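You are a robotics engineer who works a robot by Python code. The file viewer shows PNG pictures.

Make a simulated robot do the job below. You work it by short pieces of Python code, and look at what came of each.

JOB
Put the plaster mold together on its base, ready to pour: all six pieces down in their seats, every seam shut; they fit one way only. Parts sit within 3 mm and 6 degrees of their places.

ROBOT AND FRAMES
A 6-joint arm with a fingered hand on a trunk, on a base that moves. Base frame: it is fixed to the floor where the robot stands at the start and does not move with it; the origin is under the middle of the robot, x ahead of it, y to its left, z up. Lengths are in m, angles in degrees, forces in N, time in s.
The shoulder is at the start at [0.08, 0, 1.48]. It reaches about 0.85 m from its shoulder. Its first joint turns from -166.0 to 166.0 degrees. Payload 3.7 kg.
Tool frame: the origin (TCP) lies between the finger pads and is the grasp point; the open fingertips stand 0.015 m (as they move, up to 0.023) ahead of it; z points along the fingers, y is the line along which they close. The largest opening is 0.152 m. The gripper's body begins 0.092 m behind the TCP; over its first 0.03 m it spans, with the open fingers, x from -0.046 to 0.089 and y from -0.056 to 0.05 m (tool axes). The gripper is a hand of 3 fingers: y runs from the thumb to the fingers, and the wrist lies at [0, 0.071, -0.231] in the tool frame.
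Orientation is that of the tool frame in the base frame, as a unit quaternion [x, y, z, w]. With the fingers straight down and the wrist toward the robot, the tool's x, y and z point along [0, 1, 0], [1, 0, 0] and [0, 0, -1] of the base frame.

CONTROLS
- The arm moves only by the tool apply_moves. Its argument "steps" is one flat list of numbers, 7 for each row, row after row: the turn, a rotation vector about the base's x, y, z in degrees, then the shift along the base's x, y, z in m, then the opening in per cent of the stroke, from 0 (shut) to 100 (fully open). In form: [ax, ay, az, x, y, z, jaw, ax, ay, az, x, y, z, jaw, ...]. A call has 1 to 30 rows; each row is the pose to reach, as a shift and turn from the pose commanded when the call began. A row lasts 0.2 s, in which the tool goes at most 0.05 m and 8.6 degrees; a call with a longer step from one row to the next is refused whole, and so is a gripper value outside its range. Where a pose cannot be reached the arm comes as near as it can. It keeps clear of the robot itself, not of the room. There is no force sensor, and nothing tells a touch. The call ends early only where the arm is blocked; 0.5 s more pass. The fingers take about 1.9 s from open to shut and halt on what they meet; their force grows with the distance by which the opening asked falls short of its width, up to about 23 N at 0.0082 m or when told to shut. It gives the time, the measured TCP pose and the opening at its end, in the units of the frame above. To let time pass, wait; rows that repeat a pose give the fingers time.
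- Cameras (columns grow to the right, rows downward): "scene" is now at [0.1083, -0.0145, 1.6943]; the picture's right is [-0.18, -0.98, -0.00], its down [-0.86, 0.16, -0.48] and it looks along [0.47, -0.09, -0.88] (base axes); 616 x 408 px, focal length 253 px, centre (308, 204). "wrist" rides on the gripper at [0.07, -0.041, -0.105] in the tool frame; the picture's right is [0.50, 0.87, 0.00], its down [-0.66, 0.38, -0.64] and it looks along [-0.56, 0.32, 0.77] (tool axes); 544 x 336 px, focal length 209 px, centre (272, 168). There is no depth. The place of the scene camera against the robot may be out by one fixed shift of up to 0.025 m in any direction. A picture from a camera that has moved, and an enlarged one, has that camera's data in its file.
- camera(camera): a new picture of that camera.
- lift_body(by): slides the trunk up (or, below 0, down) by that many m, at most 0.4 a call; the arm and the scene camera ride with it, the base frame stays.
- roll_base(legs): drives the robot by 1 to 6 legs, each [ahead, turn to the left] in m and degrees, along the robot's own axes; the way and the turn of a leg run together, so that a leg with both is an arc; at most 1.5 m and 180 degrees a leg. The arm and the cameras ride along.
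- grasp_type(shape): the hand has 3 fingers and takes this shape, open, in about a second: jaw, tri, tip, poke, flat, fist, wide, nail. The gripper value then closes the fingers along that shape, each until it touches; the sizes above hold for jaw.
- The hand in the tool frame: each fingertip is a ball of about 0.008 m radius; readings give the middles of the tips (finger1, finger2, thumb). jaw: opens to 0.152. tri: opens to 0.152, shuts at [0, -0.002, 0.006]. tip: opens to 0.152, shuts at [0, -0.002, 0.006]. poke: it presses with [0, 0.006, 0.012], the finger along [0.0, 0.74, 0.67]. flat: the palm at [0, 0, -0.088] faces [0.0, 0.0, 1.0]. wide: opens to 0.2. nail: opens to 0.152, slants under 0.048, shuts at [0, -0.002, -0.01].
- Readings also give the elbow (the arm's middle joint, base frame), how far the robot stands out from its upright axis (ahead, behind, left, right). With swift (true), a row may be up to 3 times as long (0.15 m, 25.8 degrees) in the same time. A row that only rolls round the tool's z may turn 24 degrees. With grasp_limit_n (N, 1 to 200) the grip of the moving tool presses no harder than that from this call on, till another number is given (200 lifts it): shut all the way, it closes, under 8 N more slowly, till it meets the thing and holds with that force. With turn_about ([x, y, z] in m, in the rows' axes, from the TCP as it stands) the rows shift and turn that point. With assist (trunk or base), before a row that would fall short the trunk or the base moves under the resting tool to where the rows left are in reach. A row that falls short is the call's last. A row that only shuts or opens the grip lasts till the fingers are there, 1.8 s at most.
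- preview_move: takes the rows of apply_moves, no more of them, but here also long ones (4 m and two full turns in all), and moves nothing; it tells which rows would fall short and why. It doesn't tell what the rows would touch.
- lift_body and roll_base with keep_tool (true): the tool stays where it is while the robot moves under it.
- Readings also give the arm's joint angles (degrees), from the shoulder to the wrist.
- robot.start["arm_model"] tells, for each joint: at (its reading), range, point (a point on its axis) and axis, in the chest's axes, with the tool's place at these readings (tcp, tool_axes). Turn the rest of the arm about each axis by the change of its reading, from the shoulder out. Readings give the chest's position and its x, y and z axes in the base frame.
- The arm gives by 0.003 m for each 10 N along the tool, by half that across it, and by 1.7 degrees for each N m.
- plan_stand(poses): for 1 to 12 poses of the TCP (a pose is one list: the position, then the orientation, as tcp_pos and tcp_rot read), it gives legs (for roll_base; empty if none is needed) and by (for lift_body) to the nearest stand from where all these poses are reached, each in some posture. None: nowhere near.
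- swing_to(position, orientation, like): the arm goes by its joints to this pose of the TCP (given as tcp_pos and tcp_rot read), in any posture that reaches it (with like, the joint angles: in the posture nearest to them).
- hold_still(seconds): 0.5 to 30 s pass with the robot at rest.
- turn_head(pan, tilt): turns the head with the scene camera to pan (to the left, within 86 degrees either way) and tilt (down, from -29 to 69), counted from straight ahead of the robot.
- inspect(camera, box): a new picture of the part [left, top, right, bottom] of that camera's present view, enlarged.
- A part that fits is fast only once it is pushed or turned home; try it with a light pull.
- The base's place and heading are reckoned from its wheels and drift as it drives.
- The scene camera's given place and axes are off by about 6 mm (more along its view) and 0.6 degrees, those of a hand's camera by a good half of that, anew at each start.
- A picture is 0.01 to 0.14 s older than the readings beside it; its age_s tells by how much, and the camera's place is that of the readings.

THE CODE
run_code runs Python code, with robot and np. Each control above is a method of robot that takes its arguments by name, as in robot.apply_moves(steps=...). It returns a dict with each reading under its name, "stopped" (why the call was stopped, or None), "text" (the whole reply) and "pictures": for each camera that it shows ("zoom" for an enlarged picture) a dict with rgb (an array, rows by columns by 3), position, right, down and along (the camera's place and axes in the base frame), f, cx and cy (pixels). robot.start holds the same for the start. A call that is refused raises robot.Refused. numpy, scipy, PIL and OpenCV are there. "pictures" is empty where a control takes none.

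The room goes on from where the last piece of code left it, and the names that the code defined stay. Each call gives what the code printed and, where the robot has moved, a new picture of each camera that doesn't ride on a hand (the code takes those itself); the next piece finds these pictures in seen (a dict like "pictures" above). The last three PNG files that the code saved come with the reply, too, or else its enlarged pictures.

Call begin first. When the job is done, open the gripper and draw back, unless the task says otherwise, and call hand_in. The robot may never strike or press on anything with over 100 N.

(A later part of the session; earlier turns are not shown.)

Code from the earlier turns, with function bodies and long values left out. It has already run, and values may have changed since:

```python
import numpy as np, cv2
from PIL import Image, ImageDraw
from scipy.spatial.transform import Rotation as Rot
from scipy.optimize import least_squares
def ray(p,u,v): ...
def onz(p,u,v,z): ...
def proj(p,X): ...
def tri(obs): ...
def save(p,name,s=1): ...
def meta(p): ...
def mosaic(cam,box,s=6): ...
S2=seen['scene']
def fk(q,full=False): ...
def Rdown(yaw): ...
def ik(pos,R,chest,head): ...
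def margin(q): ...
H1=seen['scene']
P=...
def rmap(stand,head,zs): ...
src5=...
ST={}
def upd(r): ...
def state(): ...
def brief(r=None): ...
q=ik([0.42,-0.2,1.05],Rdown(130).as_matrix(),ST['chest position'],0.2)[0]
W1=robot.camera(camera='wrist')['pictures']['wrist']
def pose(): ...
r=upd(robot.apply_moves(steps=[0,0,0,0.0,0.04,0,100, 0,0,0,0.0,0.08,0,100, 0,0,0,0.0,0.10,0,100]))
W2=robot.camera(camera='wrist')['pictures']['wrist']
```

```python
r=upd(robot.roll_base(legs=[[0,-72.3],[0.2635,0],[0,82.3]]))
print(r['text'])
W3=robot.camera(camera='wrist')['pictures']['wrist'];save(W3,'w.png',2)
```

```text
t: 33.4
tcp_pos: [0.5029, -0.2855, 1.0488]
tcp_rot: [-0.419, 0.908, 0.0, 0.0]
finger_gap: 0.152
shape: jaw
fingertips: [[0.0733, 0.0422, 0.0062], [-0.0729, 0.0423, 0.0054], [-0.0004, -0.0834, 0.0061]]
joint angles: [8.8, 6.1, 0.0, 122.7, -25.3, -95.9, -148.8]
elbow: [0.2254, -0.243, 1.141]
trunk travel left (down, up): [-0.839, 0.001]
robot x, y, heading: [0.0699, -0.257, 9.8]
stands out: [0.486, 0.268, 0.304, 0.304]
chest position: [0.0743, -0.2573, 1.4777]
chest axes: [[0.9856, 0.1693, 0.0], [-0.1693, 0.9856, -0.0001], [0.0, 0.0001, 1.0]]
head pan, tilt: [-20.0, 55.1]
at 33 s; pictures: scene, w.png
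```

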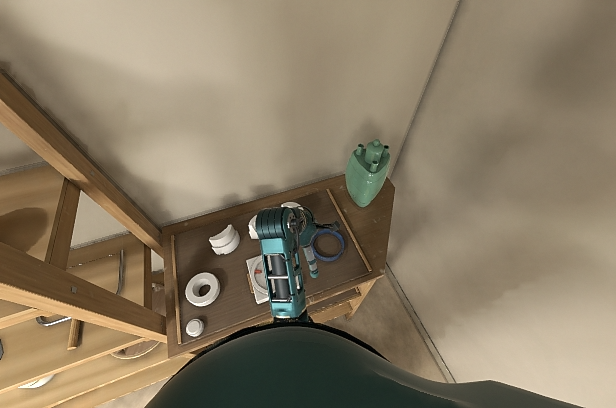

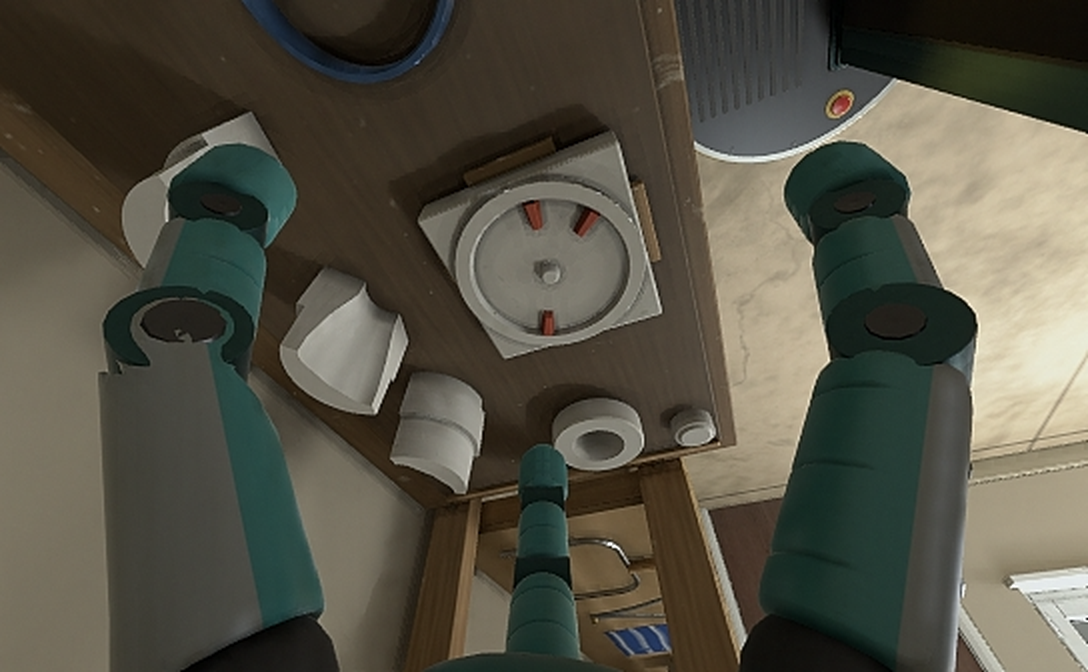

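```python
import time
src6='''
CMD={}
def sync():
    CMD['p']=np.array(ST['tcp_pos']);CMD['R']=Rot.from_quat(ST['tcp_rot'])
def chest():
    ax=np.array(ST['chest axes']);return ST['chest position'],np.degrees(np.arctan2(ax[0][1],ax[0][0]))
def yawof(R):
    M=R.as_matrix();return np.degrees(np.arctan2(M[1,1],M[0,1]))%360
def chk(p,R,qprev,cz=None):
    c,h=chest();c=list(c)
    if cz is not None:c[2]=cz
    s=ik(p,R.as_matrix(),c,h)
    if not s: return None
    return min(s,key=lambda q:np.abs(q-qprev).sum())
def goto(p=None,R=None,jaw=None,v=0.025,w=6,hold=0,force=False,**kw):
    p0,R0=CMD['p'],CMD['R']
    p=p0.copy() if p is None else np.array(p,float)
    if R is None:R=R0
    elif np.isscalar(R):R=Rdown(R)
    j0=CMD['j'];jaw=j0 if jaw is None else jaw
    rv=(R*R0.inv()).as_rotvec()
    n=int(max(1,np.ceil(np.linalg.norm(p-p0)/v-1e-6),np.ceil(np.degrees(np.linalg.norm(rv))/w-1e-6)))
    q=np.array(ST['joint angles'],float)
    P=[(p0+(p-p0)*k/n,Rot.from_rotvec(rv*k/n)*R0) for k in range(1,n+1)]
    if not force:
        for k,(pp,RR) in enumerate(P):
            qn=chk(pp,RR,q)
            if qn is None or margin(qn)<0.3 or np.abs(qn-q).max()>60: raise Exception(f'path bad at {k}/{n}: {pp} yaw {yawof(RR):.0f} {qn}')
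            q=qn
    P+= [P[-1]]*hold
    while P:
        ch,P=P[:30],P[30:]
        rows=[]
        for pp,RR in ch: rows+=list(np.degrees((RR*CMD['R'].inv()).as_rotvec()))+list(pp-CMD['p'])+[jaw]
        r=upd(robot.apply_moves(steps=[float(x) for x in rows],**kw))
        CMD['p'],CMD['R']=ch[-1];CMD['j']=jaw
        if r['stopped']:
            print('STOPPED',r['text']);sync();raise Exception('stopped')
    return r
def swing(p,R):
    if np.isscalar(R):R=Rdown(R)
    c,h=chest();s=[q for q in ik(p,R.as_matrix(),c,h) if q[5]<0]
    r=upd(robot.swing_to(position=[float(x) for x in p],orientation=[float(x) for x in R.as_quat()],like=[float(x) for x in s[0]]))
    CMD['p']=np.array(p,float);CMD['R']=R
    if r['stopped']: print(r['text']);sync()
    return r
def lift(z,keep=True):
    by=z-ST['chest position'][2]
    by=min(by,ST['trunk travel left (down, up)'][1])
    r=upd(robot.lift_body(by=float(by),keep_tool=keep));sync()
    if r['stopped']: print(r['text'])
    return r
def look(c,rad,s=4,cam='wrist'):
    p=robot.camera(camera=cam)['pictures'][cam]
    H,W=p['rgb'].shape[:2]
    c=np.array(c);uv=proj(p,c)[0];d=(c-p['position'])@p['along']
    pts=c+rad*np.array([[1,0,0],[-1,0,0],[0,1,0],[0,-1,0],[0,0,.6],[0,0,-.6],[.7,.7,0],[.7,-.7,0],[-.7,.7,0],[-.7,-.7,0]])
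    U=proj(p,pts);l,t=np.floor(np.maximum(U.min(0),0));r,b=np.ceil(np.minimum(U.max(0),[W,H]))
    m=mosaic(cam,[l,t,r,b],s);m['tp']=np.array(ST['tcp_pos']);m['tR']=Rot.from_quat(ST['tcp_rot']).as_matrix();m['cam']=cam
    return m
def sheet(ps,name,h=600,cols=None):
    ims=[p['rgb'] if isinstance(p,dict) else p for p in ps]
    ims=[cv2.resize(i,(int(i.shape[1]*h/i.shape[0]),h),interpolation=cv2.INTER_AREA) for i in ims]
    cols=cols or len(ims)
    rows=[np.hstack(ims[i:i+cols]) for i in range(0,len(ims),cols)]
    w=max(r.shape[1] for r in rows)
    Image.fromarray(np.vstack([np.pad(r,((0,0),(0,w-r.shape[1]),(0,0))) for r in rows])).save(name)
'''
exec(src6)
sync();CMD['j']=100
robot.turn_head(pan=0,tilt=60)
print(onz(W3,275,137,0.868))
B0=np.array([0.525,-0.186,0.86])
V=[]
t0=time.time()
goto([0.51,-0.21,0.99],140);brief()
V.append(look(B0,0.125,4));print(time.time()-t0)
save(V[0],'a.png')
```

```text
[ 0.5174 -0.1885  0.868 ]
t 35.9 pos [0.5111, -0.2095, 0.9888] yaw 140.1 z [-0.001 -0.003 -1.   ] gap 0.152 q [-5.2, 4.6, 0.0, 110.5, -31.8, -89.4, -132.3] stop None
3.295056104660034
at 36 s; pictures: scene, a.png
```

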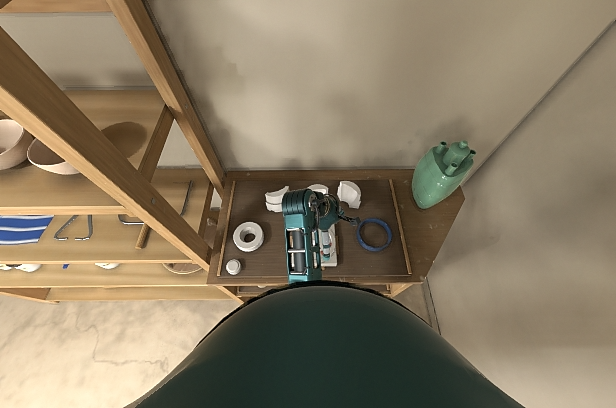

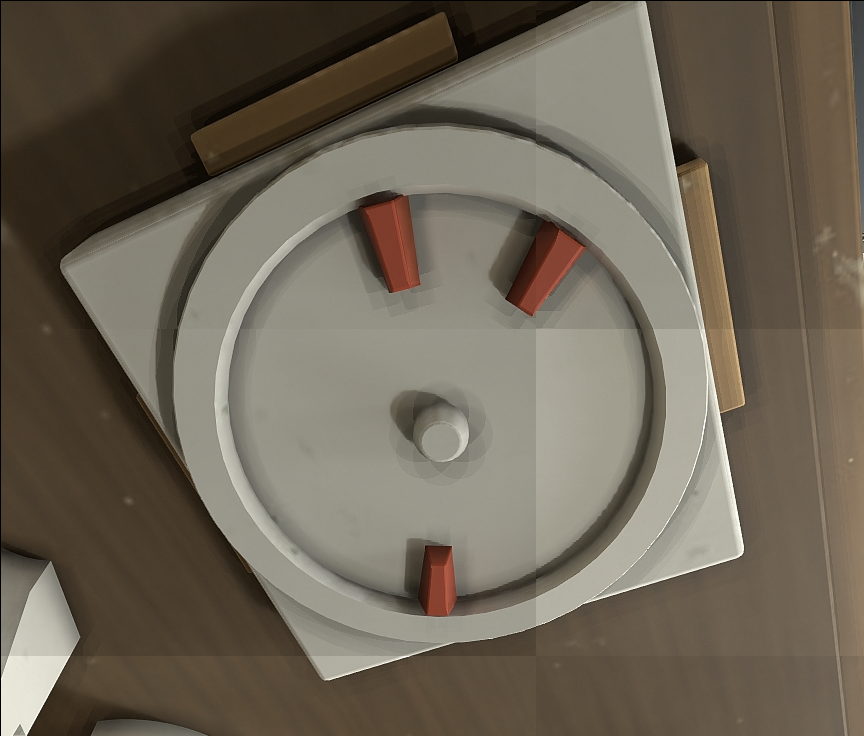

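```python
for p,y in (([0.50,-0.22,0.99],170),([0.55,-0.29,0.99],150),([0.49,-0.21,0.98],110),([0.51,-0.17,0.95],110)):
    try:
        goto(p,y);brief()
        V.append(look(B0,0.125,4))
    except Exception as e: print(e)
sheet(V[1:],'a.png',600,2)
```

```text
t 37.3 pos [0.501, -0.2191, 0.99] yaw 170.0 z [ 0.004 -0.002 -1.   ] gap 0.152 q [2.0, -1.0, 0.0, 117.0, -11.7, -77.4, -163.9] stop None
t 38.8 pos [0.5509, -0.2896, 0.9922] yaw 150.3 z [ 0.001  0.003 -1.   ] gap 0.152 q [11.5, 8.4, 0.0, 105.9, -17.9, -78.3, -154.0] stop None
t 40.7 pos [0.4909, -0.2082, 0.9792] yaw 109.9 z [ 0.004  0.003 -1.   ] gap 0.152 q [-8.3, 6.4, 0.0, 106.0, -41.8, -105.5, -106.2] stop None
t 41.6 pos [0.5117, -0.1678, 0.9495] yaw 110.1 z [-0.004 -0.003 -1.   ] gap 0.152 q [-13.3, 11.3, 0.0, 92.7, -41.2, -102.6, -97.0] stop None
at 42 s; pictures: scene, a.png
```

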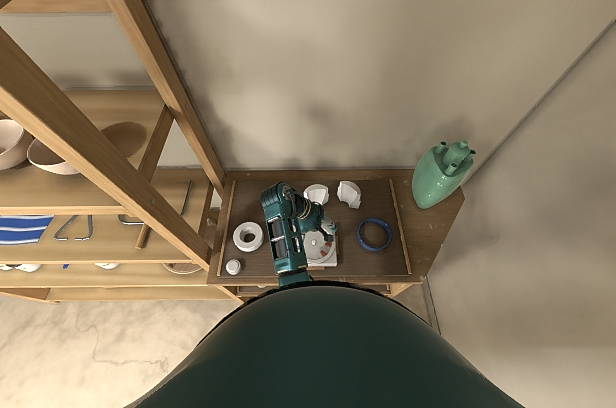

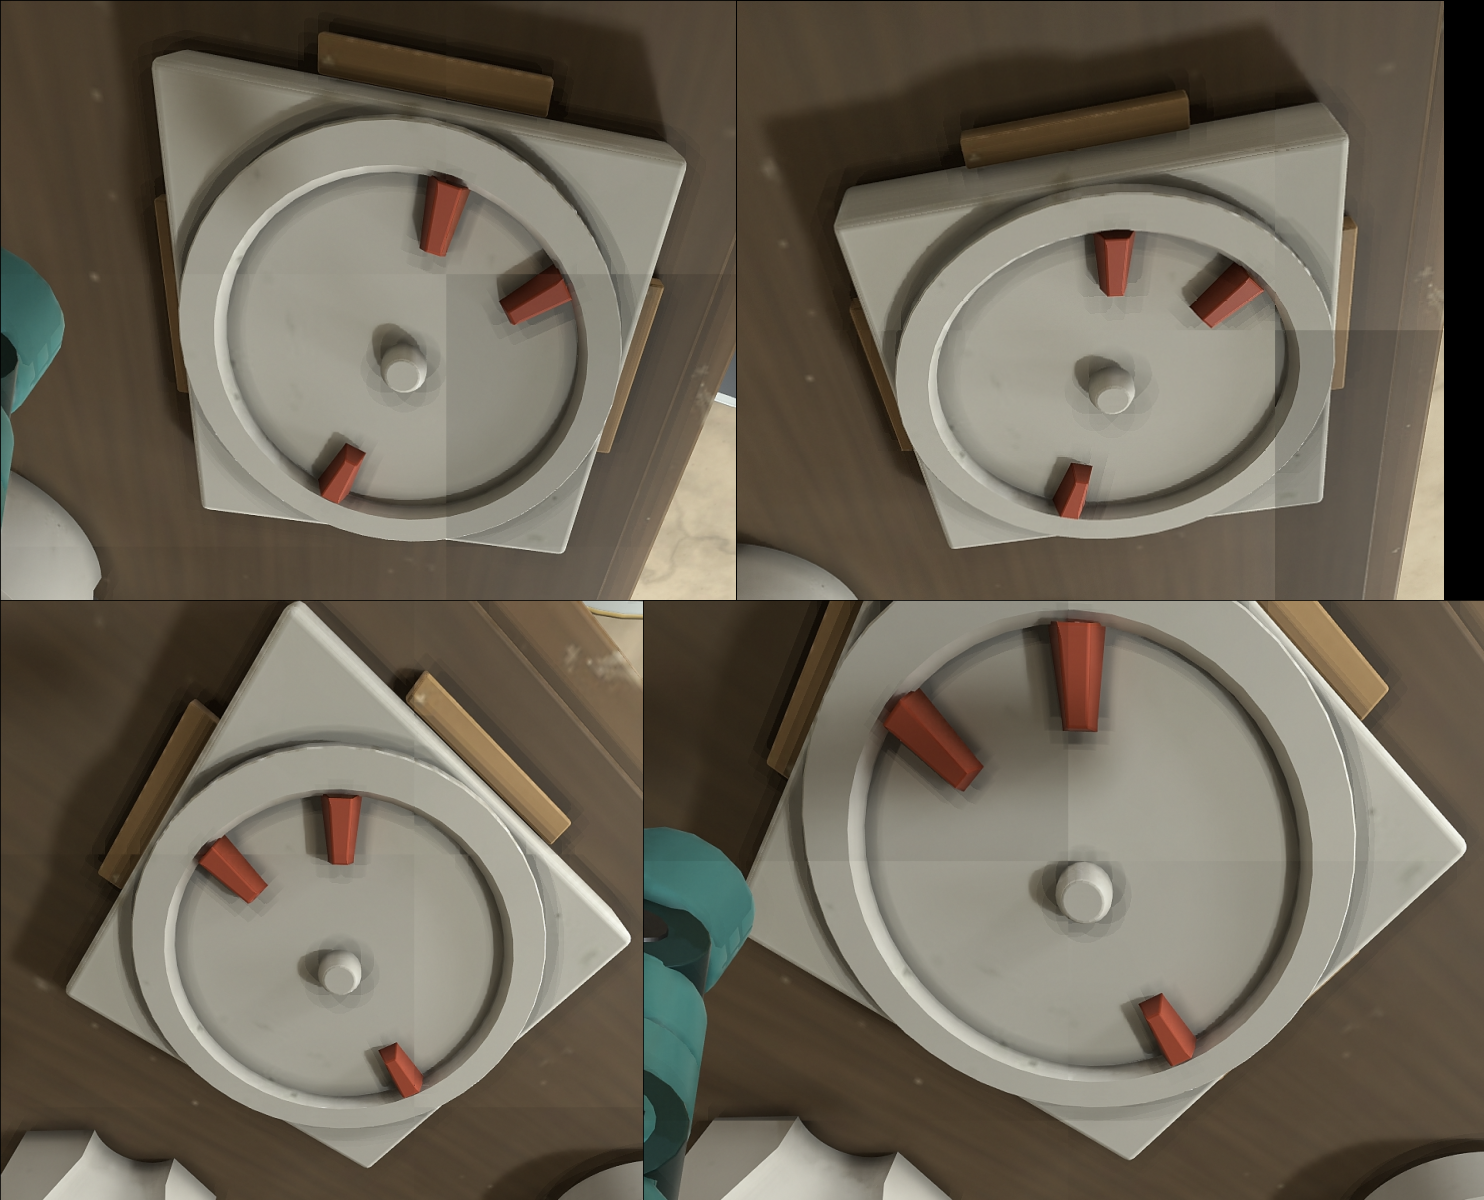

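```python
goto([0.52,-0.2,1.0],130);goto([0.54,-0.2,1.08],140)
swing([0.56,-0.2,1.08],225);brief()
for p,y in (([0.54,-0.2,0.99],225),([0.57,-0.18,0.99],250),([0.60,-0.18,1.0],220)):
    try:
        goto(p,y);brief()
        V.append(look(B0,0.125,4))
    except Exception as e: print(e)
sheet(V[5:],'a.png',500,3)
goto([0.71,-0.22,1.02],230);brief()
W4=robot.camera(camera='wrist')['pictures']['wrist'];save(W4,'w.png',2)
```

```text
t 50.1 pos [0.5598, -0.1998, 1.0811] yaw -134.9 z [ 0.001  0.002 -1.   ] gap 0.152 q [10.8, 17.8, 0.0, 113.5, 28.2, -99.8, 146.6] stop None
t 51.2 pos [0.5381, -0.2017, 0.989] yaw -134.7 z [ 0.001  0.002 -1.   ] gap 0.152 q [11.0, 8.2, 0.0, 105.7, 28.0, -84.6, 138.2] stop None
t 52.7 pos [0.5708, -0.1794, 0.9905] yaw -110.3 z [-0.002  0.    -1.   ] gap 0.152 q [10.1, 17.5, 0.0, 92.8, 37.5, -93.5, 117.8] stop None
t 54.2 pos [0.6011, -0.1805, 1.0006] yaw -140.3 z [ 0.004 -0.002 -1.   ] gap 0.152 q [7.0, 17.9, 0.0, 94.5, 23.1, -79.4, 145.4] stop None
t 55.7 pos [0.7091, -0.221, 1.0197] yaw -130.0 z [ 0.002 -0.001 -1.   ] gap 0.152 q [13.2, 40.5, 0.0, 58.9, 32.3, -75.3, 124.9] stop None
at 56 s; pictures: scene, a.png, w.png
```

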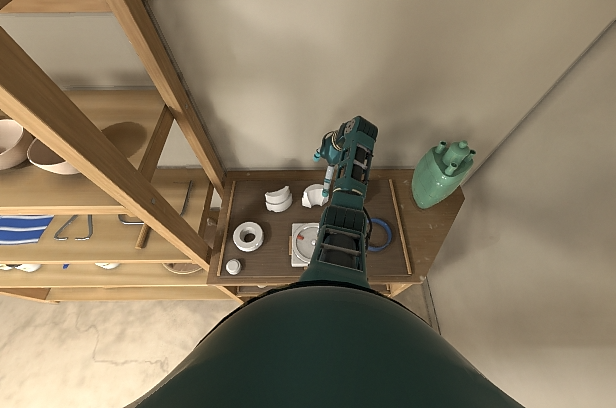

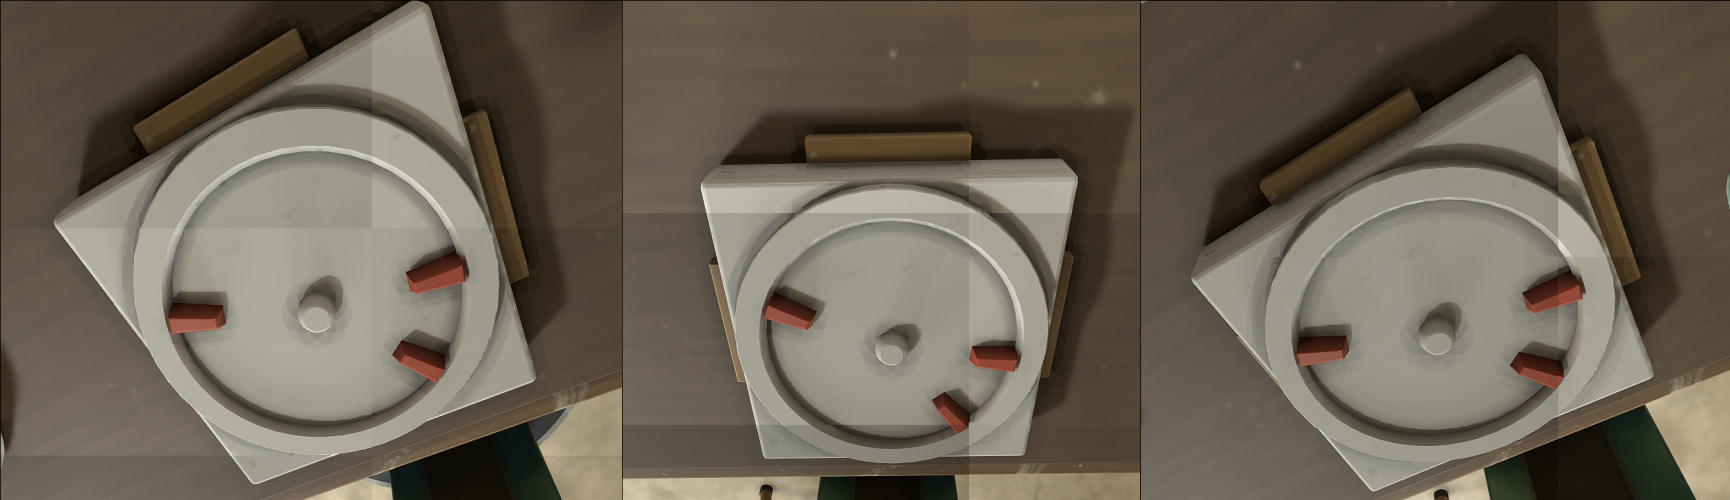

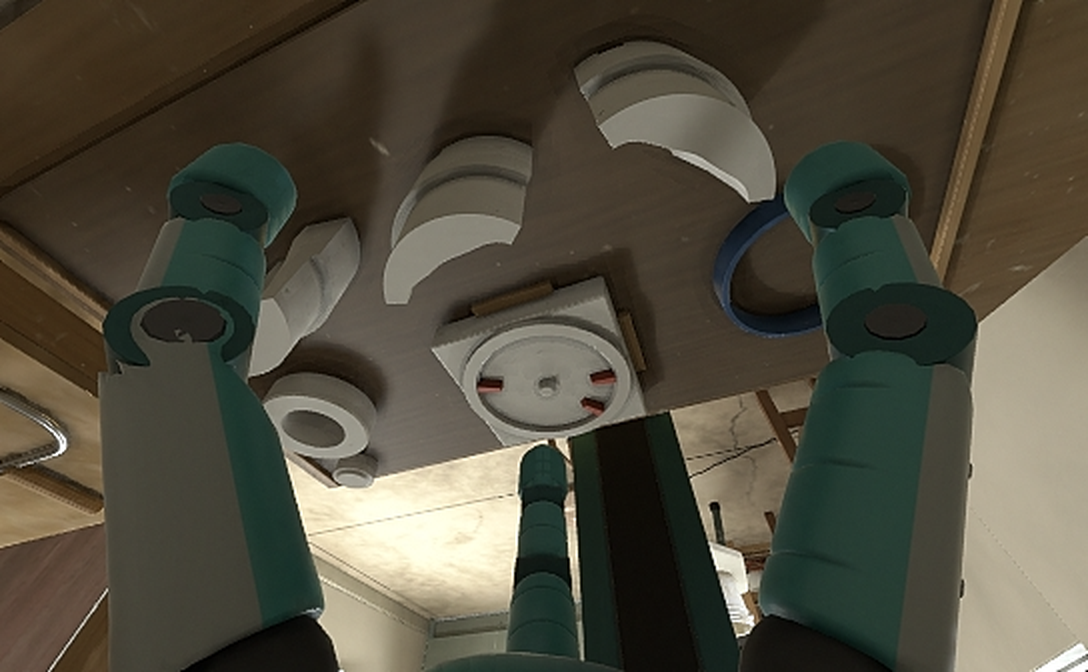

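```python
PB=np.array([0.70,-0.165,0.88]);PC=np.array([0.725,-0.295,0.88]);PA=np.array([0.655,-0.04,0.88])
VB=[look(PB,0.08,6)];VC=[look(PC,0.08,6)]
goto([0.725,-0.15,1.0],240);brief()
VB.append(look(PB,0.08,6));VC.append(look(PC,0.08,6))
sheet([VB[0],VC[0],VB[1],VC[1]],'a.png',600,2)
```

```text
t 56.9 pos [0.7244, -0.1502, 1.0002] yaw -120.0 z [-0.003 -0.005 -1.   ] gap 0.152 q [6.1, 48.4, 0.0, 39.1, 35.2, -67.2, 115.6] stop None
at 57 s; pictures: scene, a.png
```

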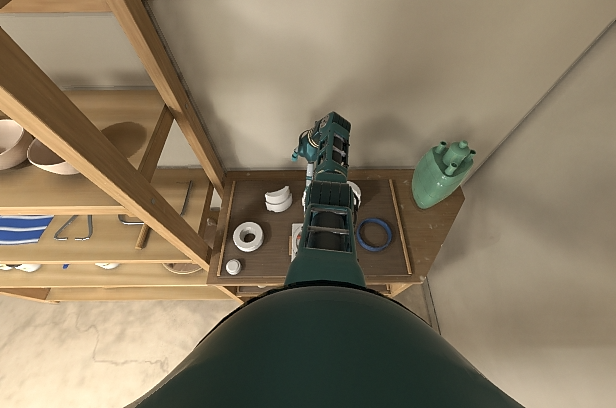

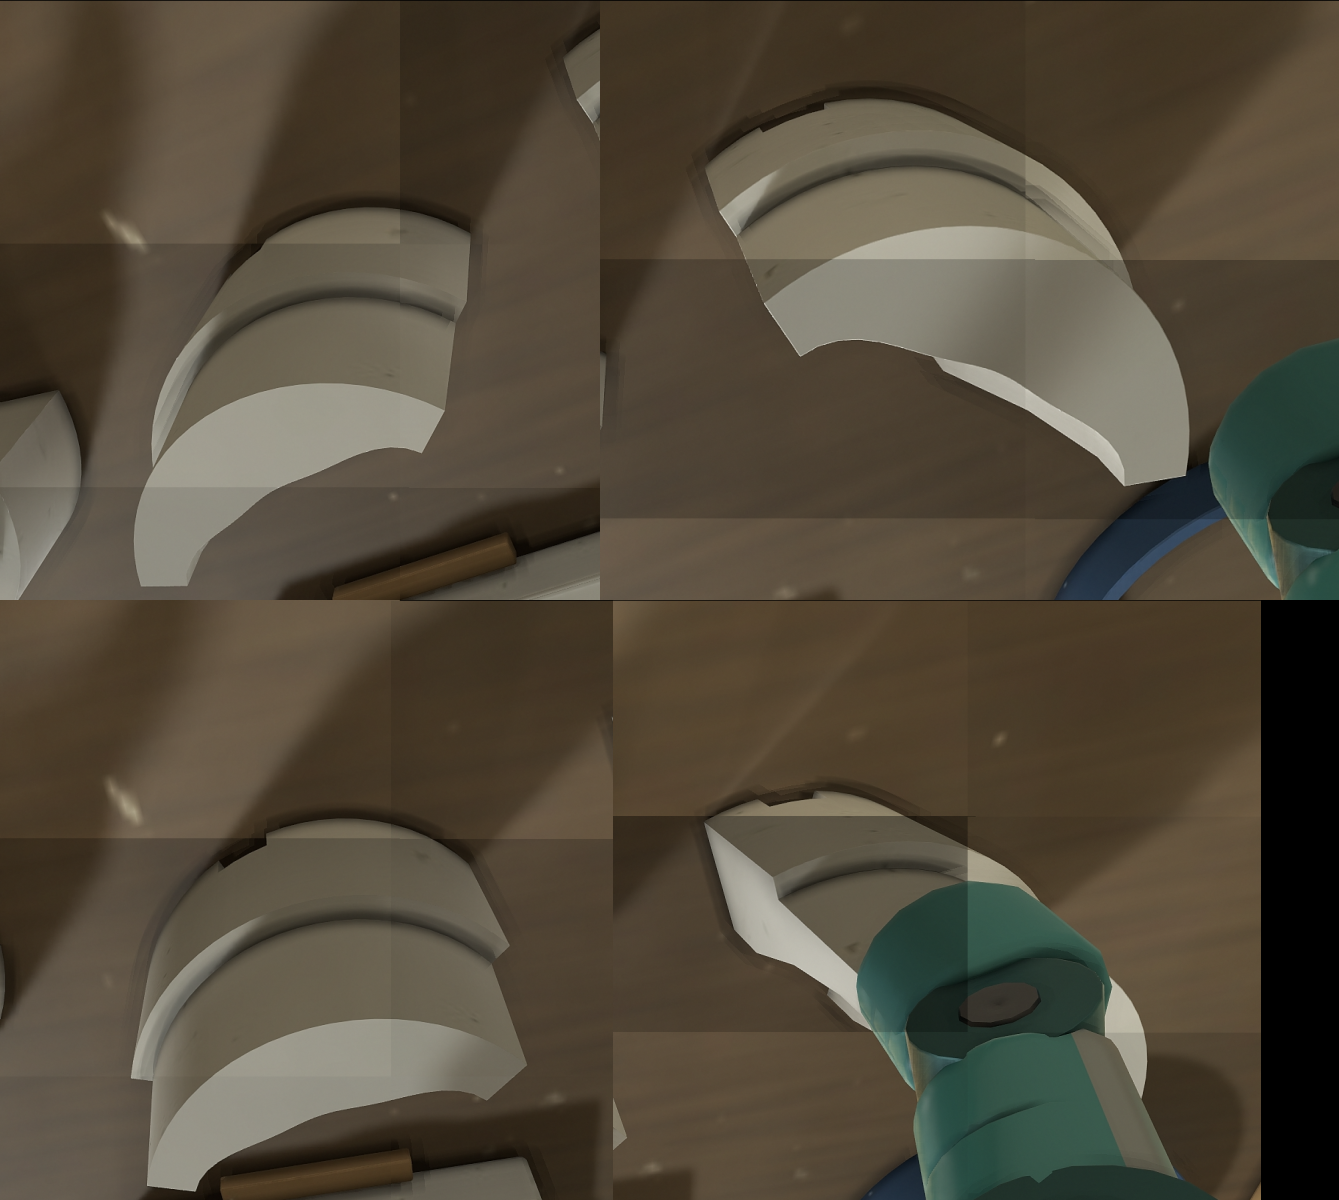

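```python
src7='''
from scipy.ndimage import map_coordinates,gaussian_filter
CAL={'wrist':np.zeros(6),'scene':np.zeros(6)}
def cor(p,c=None):
    c=CAL[p.get('cam','wrist')] if c is None else c
    M=np.array([p['right'],p['down'],p['along']]).T
    q=dict(p);q['position']=np.array(p['position'])+M@c[:3]
    M2=M@Rot.from_rotvec(c[3:6]).as_matrix()
    q['right'],q['down'],q['along']=M2.T
    return q
def gray(p):
    if 'g' not in p: p['g']=gaussian_filter(np.log(p['rgb'].astype(float).mean(2)+15),1.0)
    return p['g']
def edges(p,pc,X,X2,N=8,sign=0,thr=0.008):
    U=proj(pc,X);T=proj(pc,X2)-U;T/=np.linalg.norm(T,axis=1)[:,None]+1e-12;Nn=np.stack([T[:,1],-T[:,0]],1)
    s=np.arange(-N,N+.01,.5);g=gray(p)
    prof=0
    for a in (-2,0,2):
        Q=U[:,None,:]+s[None,:,None]*Nn[:,None,:]+a*T[:,None,:]-0.5
        prof=prof+map_coordinates(g,[Q[...,1],Q[...,0]],order=1,mode='nearest')/3
    d=np.gradient(prof,.5,axis=1)
    a=np.abs(d) if sign==0 else d*sign
    k=np.argmax(a*np.exp(-.5*(s/(1.2*N))**2),1);kk=np.clip(k,1,len(s)-2);i=np.arange(len(k))
    den=a[i,kk-1]-2*a[i,kk]+a[i,kk+1];off=np.clip(0.5*(a[i,kk-1]-a[i,kk+1])/np.where(den<0,den,-1),-1,1)
    E=U+(s[kk]+off*.5)[:,None]*Nn
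    H,W=g.shape
    ok=(k==kk)&(a[i,kk]>thr)&(U[:,0]>N+3)&(U[:,0]<W-N-3)&(U[:,1]>N+3)&(U[:,1]<H-N-3)
    return E,Nn,ok
def circ(c,r,z,a0=0,a1=360,n=90,d=0):
    t=np.radians(np.linspace(a0,a1,n,endpoint=False)+d+(a1-a0)/n/2)
    return np.stack([c[0]+r*np.cos(t),c[1]+r*np.sin(t),np.full(n,z)],1)
def draw(p,curves,pc=None,col=(0,255,0),r=1):
    pc=pc or cor(p);im=p['rgb'].copy()
    for X in curves:
        for u,v in proj(pc,X):
            if abs(u)<1e4 and abs(v)<1e4: cv2.circle(im,(int((u-.5)*16),int((v-.5)*16)),int(r*16),col,-1,cv2.LINE_AA,4)
    return im
def ortho(p,c,z,half,res=0.0002):
    pc=cor(p);n=int(2*half/res);g=(np.arange(n)+.5)*res-half
    X=np.stack([c[0]-np.repeat(g[:,None],n,1),c[1]-np.repeat(g[None,:],n,0),np.full((n,n),z)],-1).reshape(-1,3)
    U=(proj(pc,X)-.5).reshape(n,n,2).astype(np.float32)
    return cv2.remap(p['rgb'],U[...,0],U[...,1],cv2.INTER_LINEAR)
'''
exec(src7)
p=V[0]
print('pin',onz(p,440,441,0.868))
for uv in ((440,126),(174,400),(708,390),(440,641),(215,400),(666,400),(440,616)):
    X=onz(p,*uv,0.866);print(X,np.linalg.norm(X[:2]-onz(p,440,441,0.868)[:2]))
# pin pixel positions picked from the sheets
obs=[]
for p,(u,v),h in zip(V,[(440,441),(403,375),(1112-737,400),(339,979-600),(1080-644,899-600),(315,319),(890-623,354),(1437-1141,342)],[None,600,600,600,600,500,500,500]):
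    k=1 if h is None else p['rgb'].shape[0]/h
    obs.append((p,u*k,v*k))
print(tri(obs))
```

```text
pin [ 0.5198 -0.1876  0.868 ]
[ 0.5059 -0.2626  0.866 ] 0.07625632056387908
[ 0.5914 -0.2117  0.866 ] 0.07556855270803924
[ 0.4436 -0.1885  0.866 ] 0.07622362837891805
[ 0.5334 -0.1145  0.866 ] 0.07436626253405357
[ 0.58   -0.2097  0.866 ] 0.06419279973371234
[ 0.4551 -0.1877  0.866 ] 0.06464033017844827
[ 0.5314 -0.125   0.866 ] 0.06366284803485167
(array([ 0.5178, -0.1883,  0.8729]), [[6.1, 4.0], [-2.0, -2.6], [3.3, -1.1], [1.0, 4.3], [6.5, 7.2], [6.2, -5.5], [4.7, -3.3], [0.7, 1.2]])
at 57 s; pictures: none, as the robot has not moved
```

```python
# x: cx,cy,zr,Ro,Ri,zp,Rp, cal6
x=np.array([0.5178,-0.1883,0.868,0.0755,0.064,0.873,0.0055,0,0,0,0,0,0])
def curves(x,d=0): return [circ(x,x[3],x[2],n=120,d=d),circ(x,x[4],x[2],n=120,d=d),circ(x,x[6],x[5],n=24,d=d)]
# start: camera correction from pin only
def r0(y):
    return np.concatenate([proj(cor(p,y[3:]),y[:3])[0]-[u,v] for p,u,v in obs]+[y[3:6]/0.003*1.5,y[6:]/0.006*1.5])
s=least_squares(r0,np.r_[0.5178,-0.1883,0.873,np.zeros(6)],x_scale=0.001);print(s.x,np.round(s.fun,1))
x[:2]=s.x[:2];x[5]=s.x[2];x[2]=s.x[2]-0.004;x[7:]=s.x[3:]
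sheet([draw(p,curves(x),cor(p,x[7:])) for p in V],'a.png',450,3)
```

```text
[ 0.5164 -0.1888  0.8713  0.0022  0.0004  0.0003  0.0045 -0.0023  0.004 ] [ 3.8  1.6 -3.3 -2.1  2.3 -2.9 -2.9  0.   0.8  1.2  2.2 -1.7 -0.5  0.2 -2.5  3.3  1.1  0.2  0.2  1.1 -0.6  1. ]
at 57 s; pictures: a.png
```

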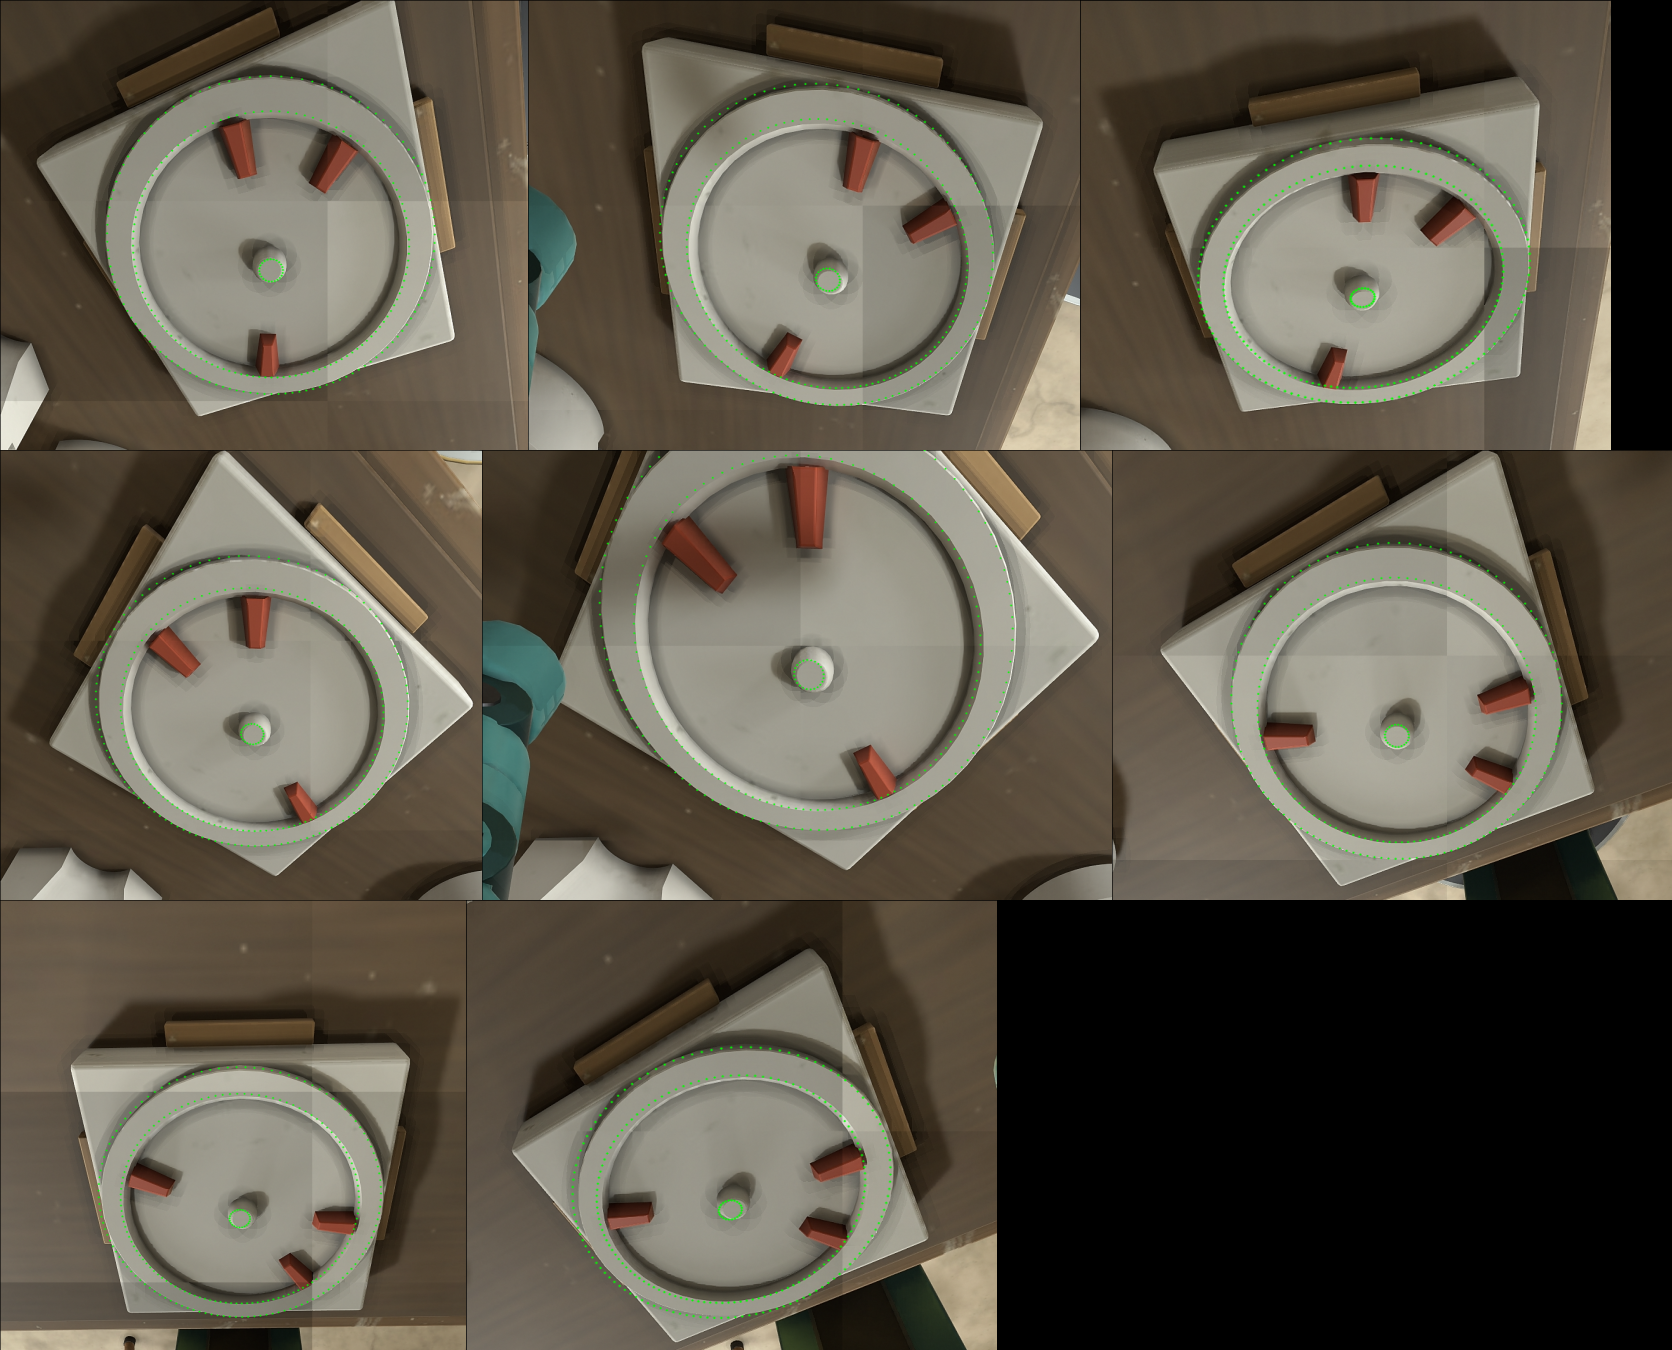

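```python
def fitbase(x,V,its=(14,10,6,4,4)):
    nv=len(V);y=np.r_[x,np.zeros(6*nv)]
    for N in its:
        D=[]
        for i,p in enumerate(V):
            pc=cor(p,y[7:13]+y[13+6*i:19+6*i])
            D.append([edges(p,pc,X,X2,N if k<2 else min(N,5)) for k,(X,X2) in enumerate(zip(curves(y),curves(y,0.5)))])
        def res(y):
            out=[];C=curves(y)
            for i,p in enumerate(V):
                pc=cor(p,y[7:13]+y[13+6*i:19+6*i])
                for X,(E,Nn,ok) in zip(C,D[i]):
                    r=((proj(pc,X)-E)*Nn).sum(1)[ok]
                    out.append(np.sign(r)*np.sqrt(np.log1p((r/1.0)**2))*0.5)
                out.append(y[13+6*i:19+6*i]/[.0004,.0004,.0004,.0015,.0015,.0015])
            out.append(y[7:13]/[.003,.003,.003,.006,.006,.006])
            return np.concatenate(out)
        s=least_squares(res,y,x_scale=0.001,max_nfev=15);y=s.x
        print(N,s.cost,y[:13])
    return y
x[2]=0.871
y=fitbase(x,V)
print(y[13:].reshape(-1,6)*1000)
sheet([draw(p,curves(y),cor(p,y[7:13]+y[13+6*i:19+6*i])) for i,p in enumerate(V)],'a.png',450,3)
```

```text
14 335.4021551388807 [ 0.5166 -0.1889  0.8737  0.0739  0.0625  0.877   0.0055  0.0009 -0.001  -0.0007 -0.0093  0.0007  0.0014]
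10 244.25850068989052 [ 0.5167 -0.1889  0.8735  0.0739  0.0626  0.877   0.0056  0.0008 -0.0012 -0.0008 -0.0099  0.0006  0.0016]
6 161.61181492443865 [ 0.5167 -0.1889  0.8735  0.0739  0.0627  0.877   0.0056  0.0008 -0.0012 -0.0009 -0.0101  0.0007  0.0015]
4 125.19770764042481 [ 0.5168 -0.1889  0.8734  0.074   0.0627  0.877   0.0056  0.0008 -0.0012 -0.0009 -0.0101  0.0006  0.0016]
4 122.84067998328771 [ 0.5168 -0.1889  0.8734  0.074   0.0627  0.877   0.0056  0.0007 -0.0012 -0.0008 -0.0099  0.0006  0.0017]
[[ 0.7737  0.2638  0.0197 -1.0199  2.3332  0.4948]
 [-0.2613 -0.441  -0.1535  1.2908 -1.1405 -0.2535]
 [ 0.301  -0.2662  0.4634  1.1193  1.0613 -0.0308]
 [-0.2673  0.1919 -0.1824 -0.4062 -0.9643 -0.2675]
 [-0.2541  0.2574 -0.0369 -1.0817 -0.97   -0.5519]
 [ 0.4372 -0.1746 -0.0459  0.9737  1.5297  0.441 ]
 [-0.227  -0.0895  0.671   0.1431 -0.6853  0.0139]
 [-0.4903  0.2373 -0.7503 -1.6363 -1.1246  0.259 ]]
at 57 s; pictures: a.png
```

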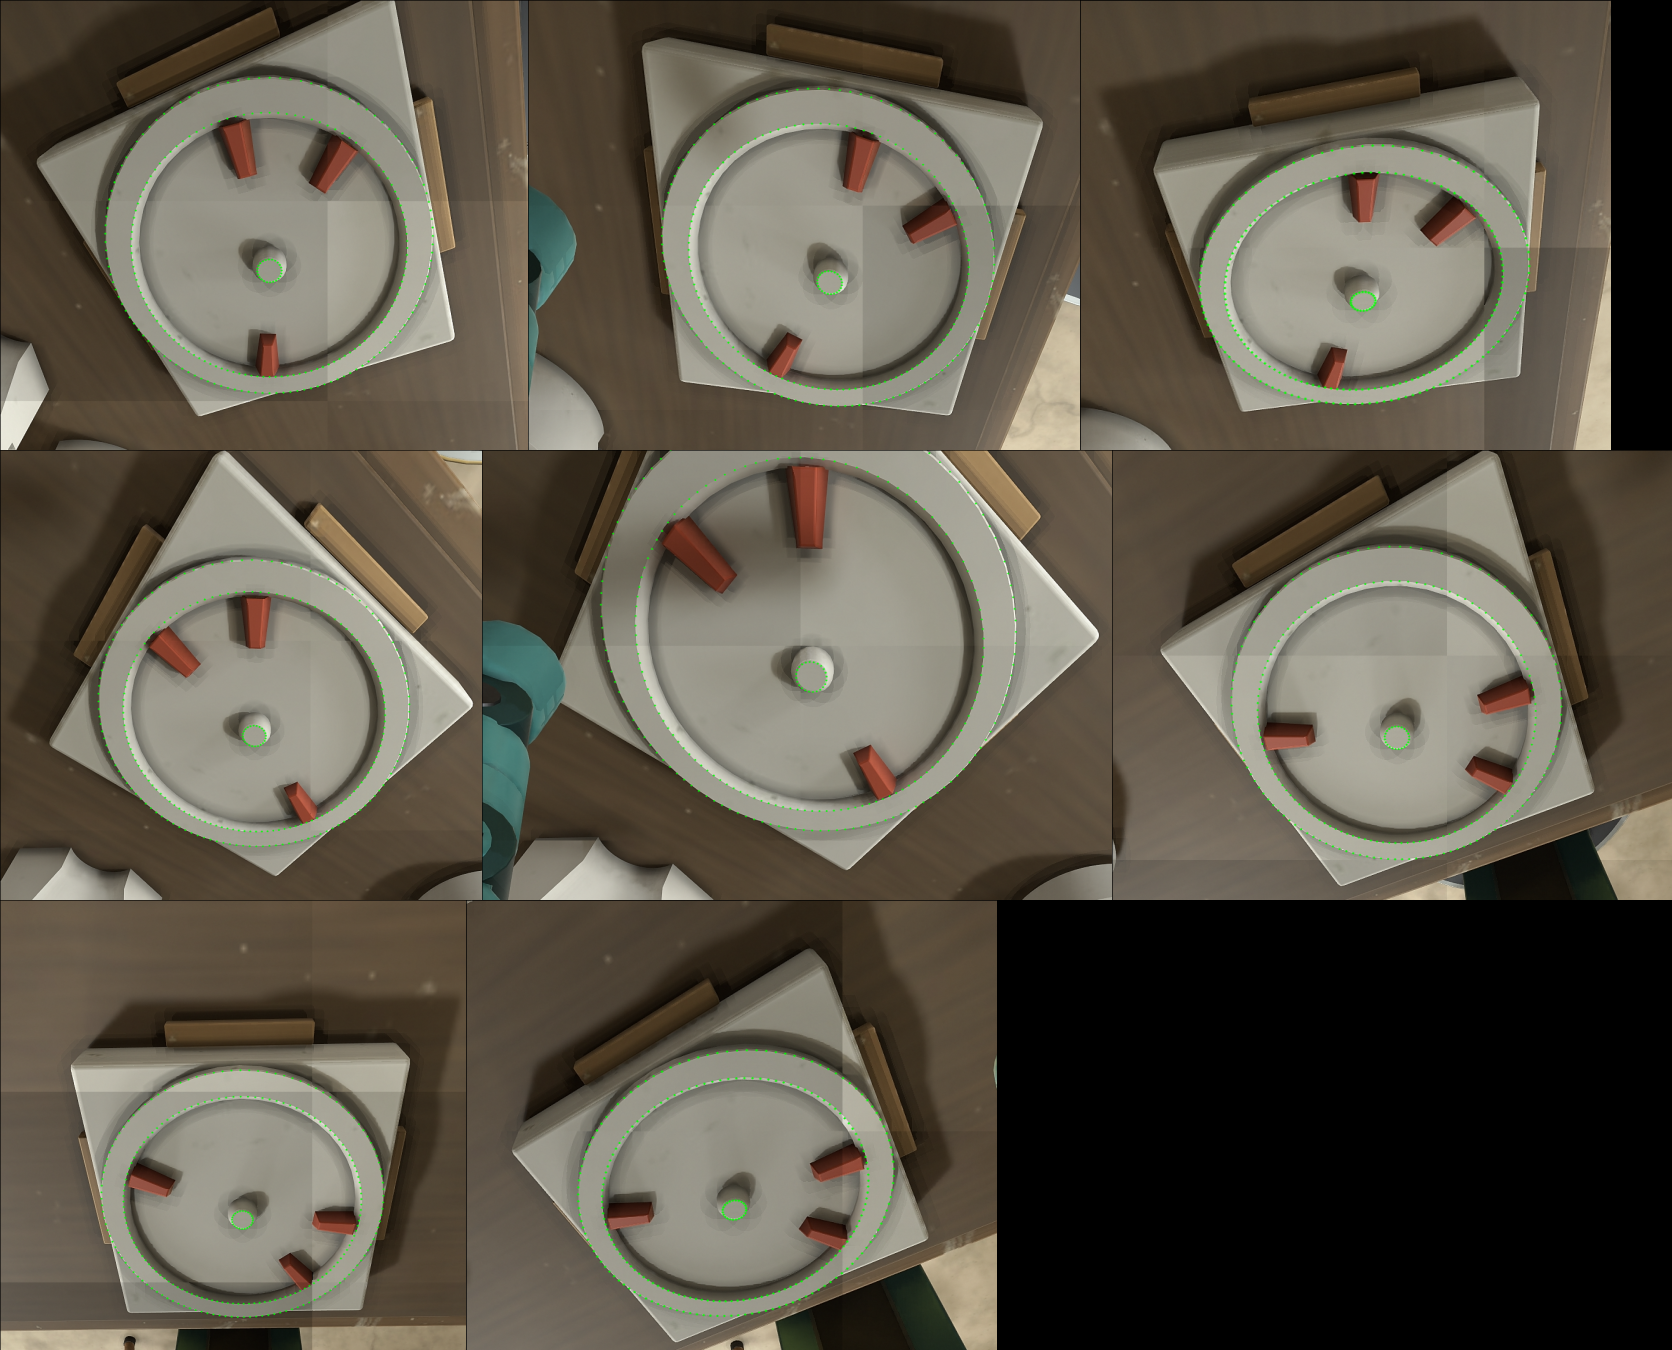

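```python
CAL['wrist']=y[7:13].copy();BC=y[:2].copy();ZR=y[2]
VP=[cor(p,y[7:13]+y[13+6*i:19+6*i]) for i,p in enumerate(V)]
def redmask(im):
    f=im.astype(float);return (f[...,0]>1.55*f[...,1])&(f[...,0]>1.8*f[...,2])&(f[...,0]-f[...,1]>25)
def keypts(a,w,wt,r0,r1,z0,z1,z2):
    e=np.array([np.cos(np.radians(a)),np.sin(np.radians(a)),0]);t=np.array([-e[1],e[0],0]);c=np.r_[BC,0]
    return np.array([c+e*r+t*s*ww/2+[0,0,z] for r in (r0,r1) for s in (1,-1) for ww,z in ((w,z0),(w,z1),(wt,z2))])
def crop(p,X,half,s=3,im=None):
    u,v=proj(p,X)[0];im=p['rgb'] if im is None else im
    M=np.array([[s,0,s*(half-u+.5)-.5],[0,s,s*(half-v+.5)-.5]])
    return cv2.warpAffine(im,M,(2*half*s,2*half*s),flags=cv2.INTER_CUBIC)
for i,p in enumerate(VP):
    m=redmask(p['rgb']).astype(np.uint8);n,lab,st,cen=cv2.connectedComponentsWithStats(m)
    o=[]
    for k in range(1,n):
        if st[k,4]>600:
            X=onz(p,*(cen[k]+.5),0.867);d=X[:2]-BC
            if np.linalg.norm(d)<0.065:o.append((round(np.degrees(np.arctan2(d[1],d[0]))%360,1),round(np.linalg.norm(d),4)))
    print(i,sorted(o))
ims=[]
for i in (0,2,4,6):
    for a in (78,227,272):
        ims.append(crop(VP[i],np.r_[BC+0.05*np.array([np.cos(np.radians(a)),np.sin(np.radians(a))]),0.867],90 if i!=4 else 120))
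sheet(ims,'a.png',380,3)
```

```text
0 [(np.float64(78.9), np.float64(0.0533)), (np.float64(227.8), np.float64(0.0504)), (np.float64(273.1), np.float64(0.0502))]
1 [(np.float64(79.0), np.float64(0.0533)), (np.float64(227.2), np.float64(0.0505)), (np.float64(273.0), np.float64(0.0499))]
2 [(np.float64(79.1), np.float64(0.0544)), (np.float64(225.8), np.float64(0.0492)), (np.float64(273.2), np.float64(0.0479))]
3 [(np.float64(78.0), np.float64(0.0534)), (np.float64(227.9), np.float64(0.0498)), (np.float64(274.1), np.float64(0.0505))]
4 [(np.float64(78.1), np.float64(0.0527)), (np.float64(227.8), np.float64(0.0511)), (np.float64(273.7), np.float64(0.0515))]
5 [(np.float64(80.0), np.float64(0.0517)), (np.float64(226.8), np.float64(0.0521)), (np.float64(272.0), np.float64(0.0509))]
6 [(np.float64(80.7), np.float64(0.0508)), (np.float64(227.1), np.float64(0.0534)), (np.float64(271.1), np.float64(0.0518))]
7 [(np.float64(81.6), np.float64(0.051)), (np.float64(226.0), np.float64(0.0531)), (np.float64(270.7), np.float64(0.0513))]
at 57 s; pictures: a.png
```

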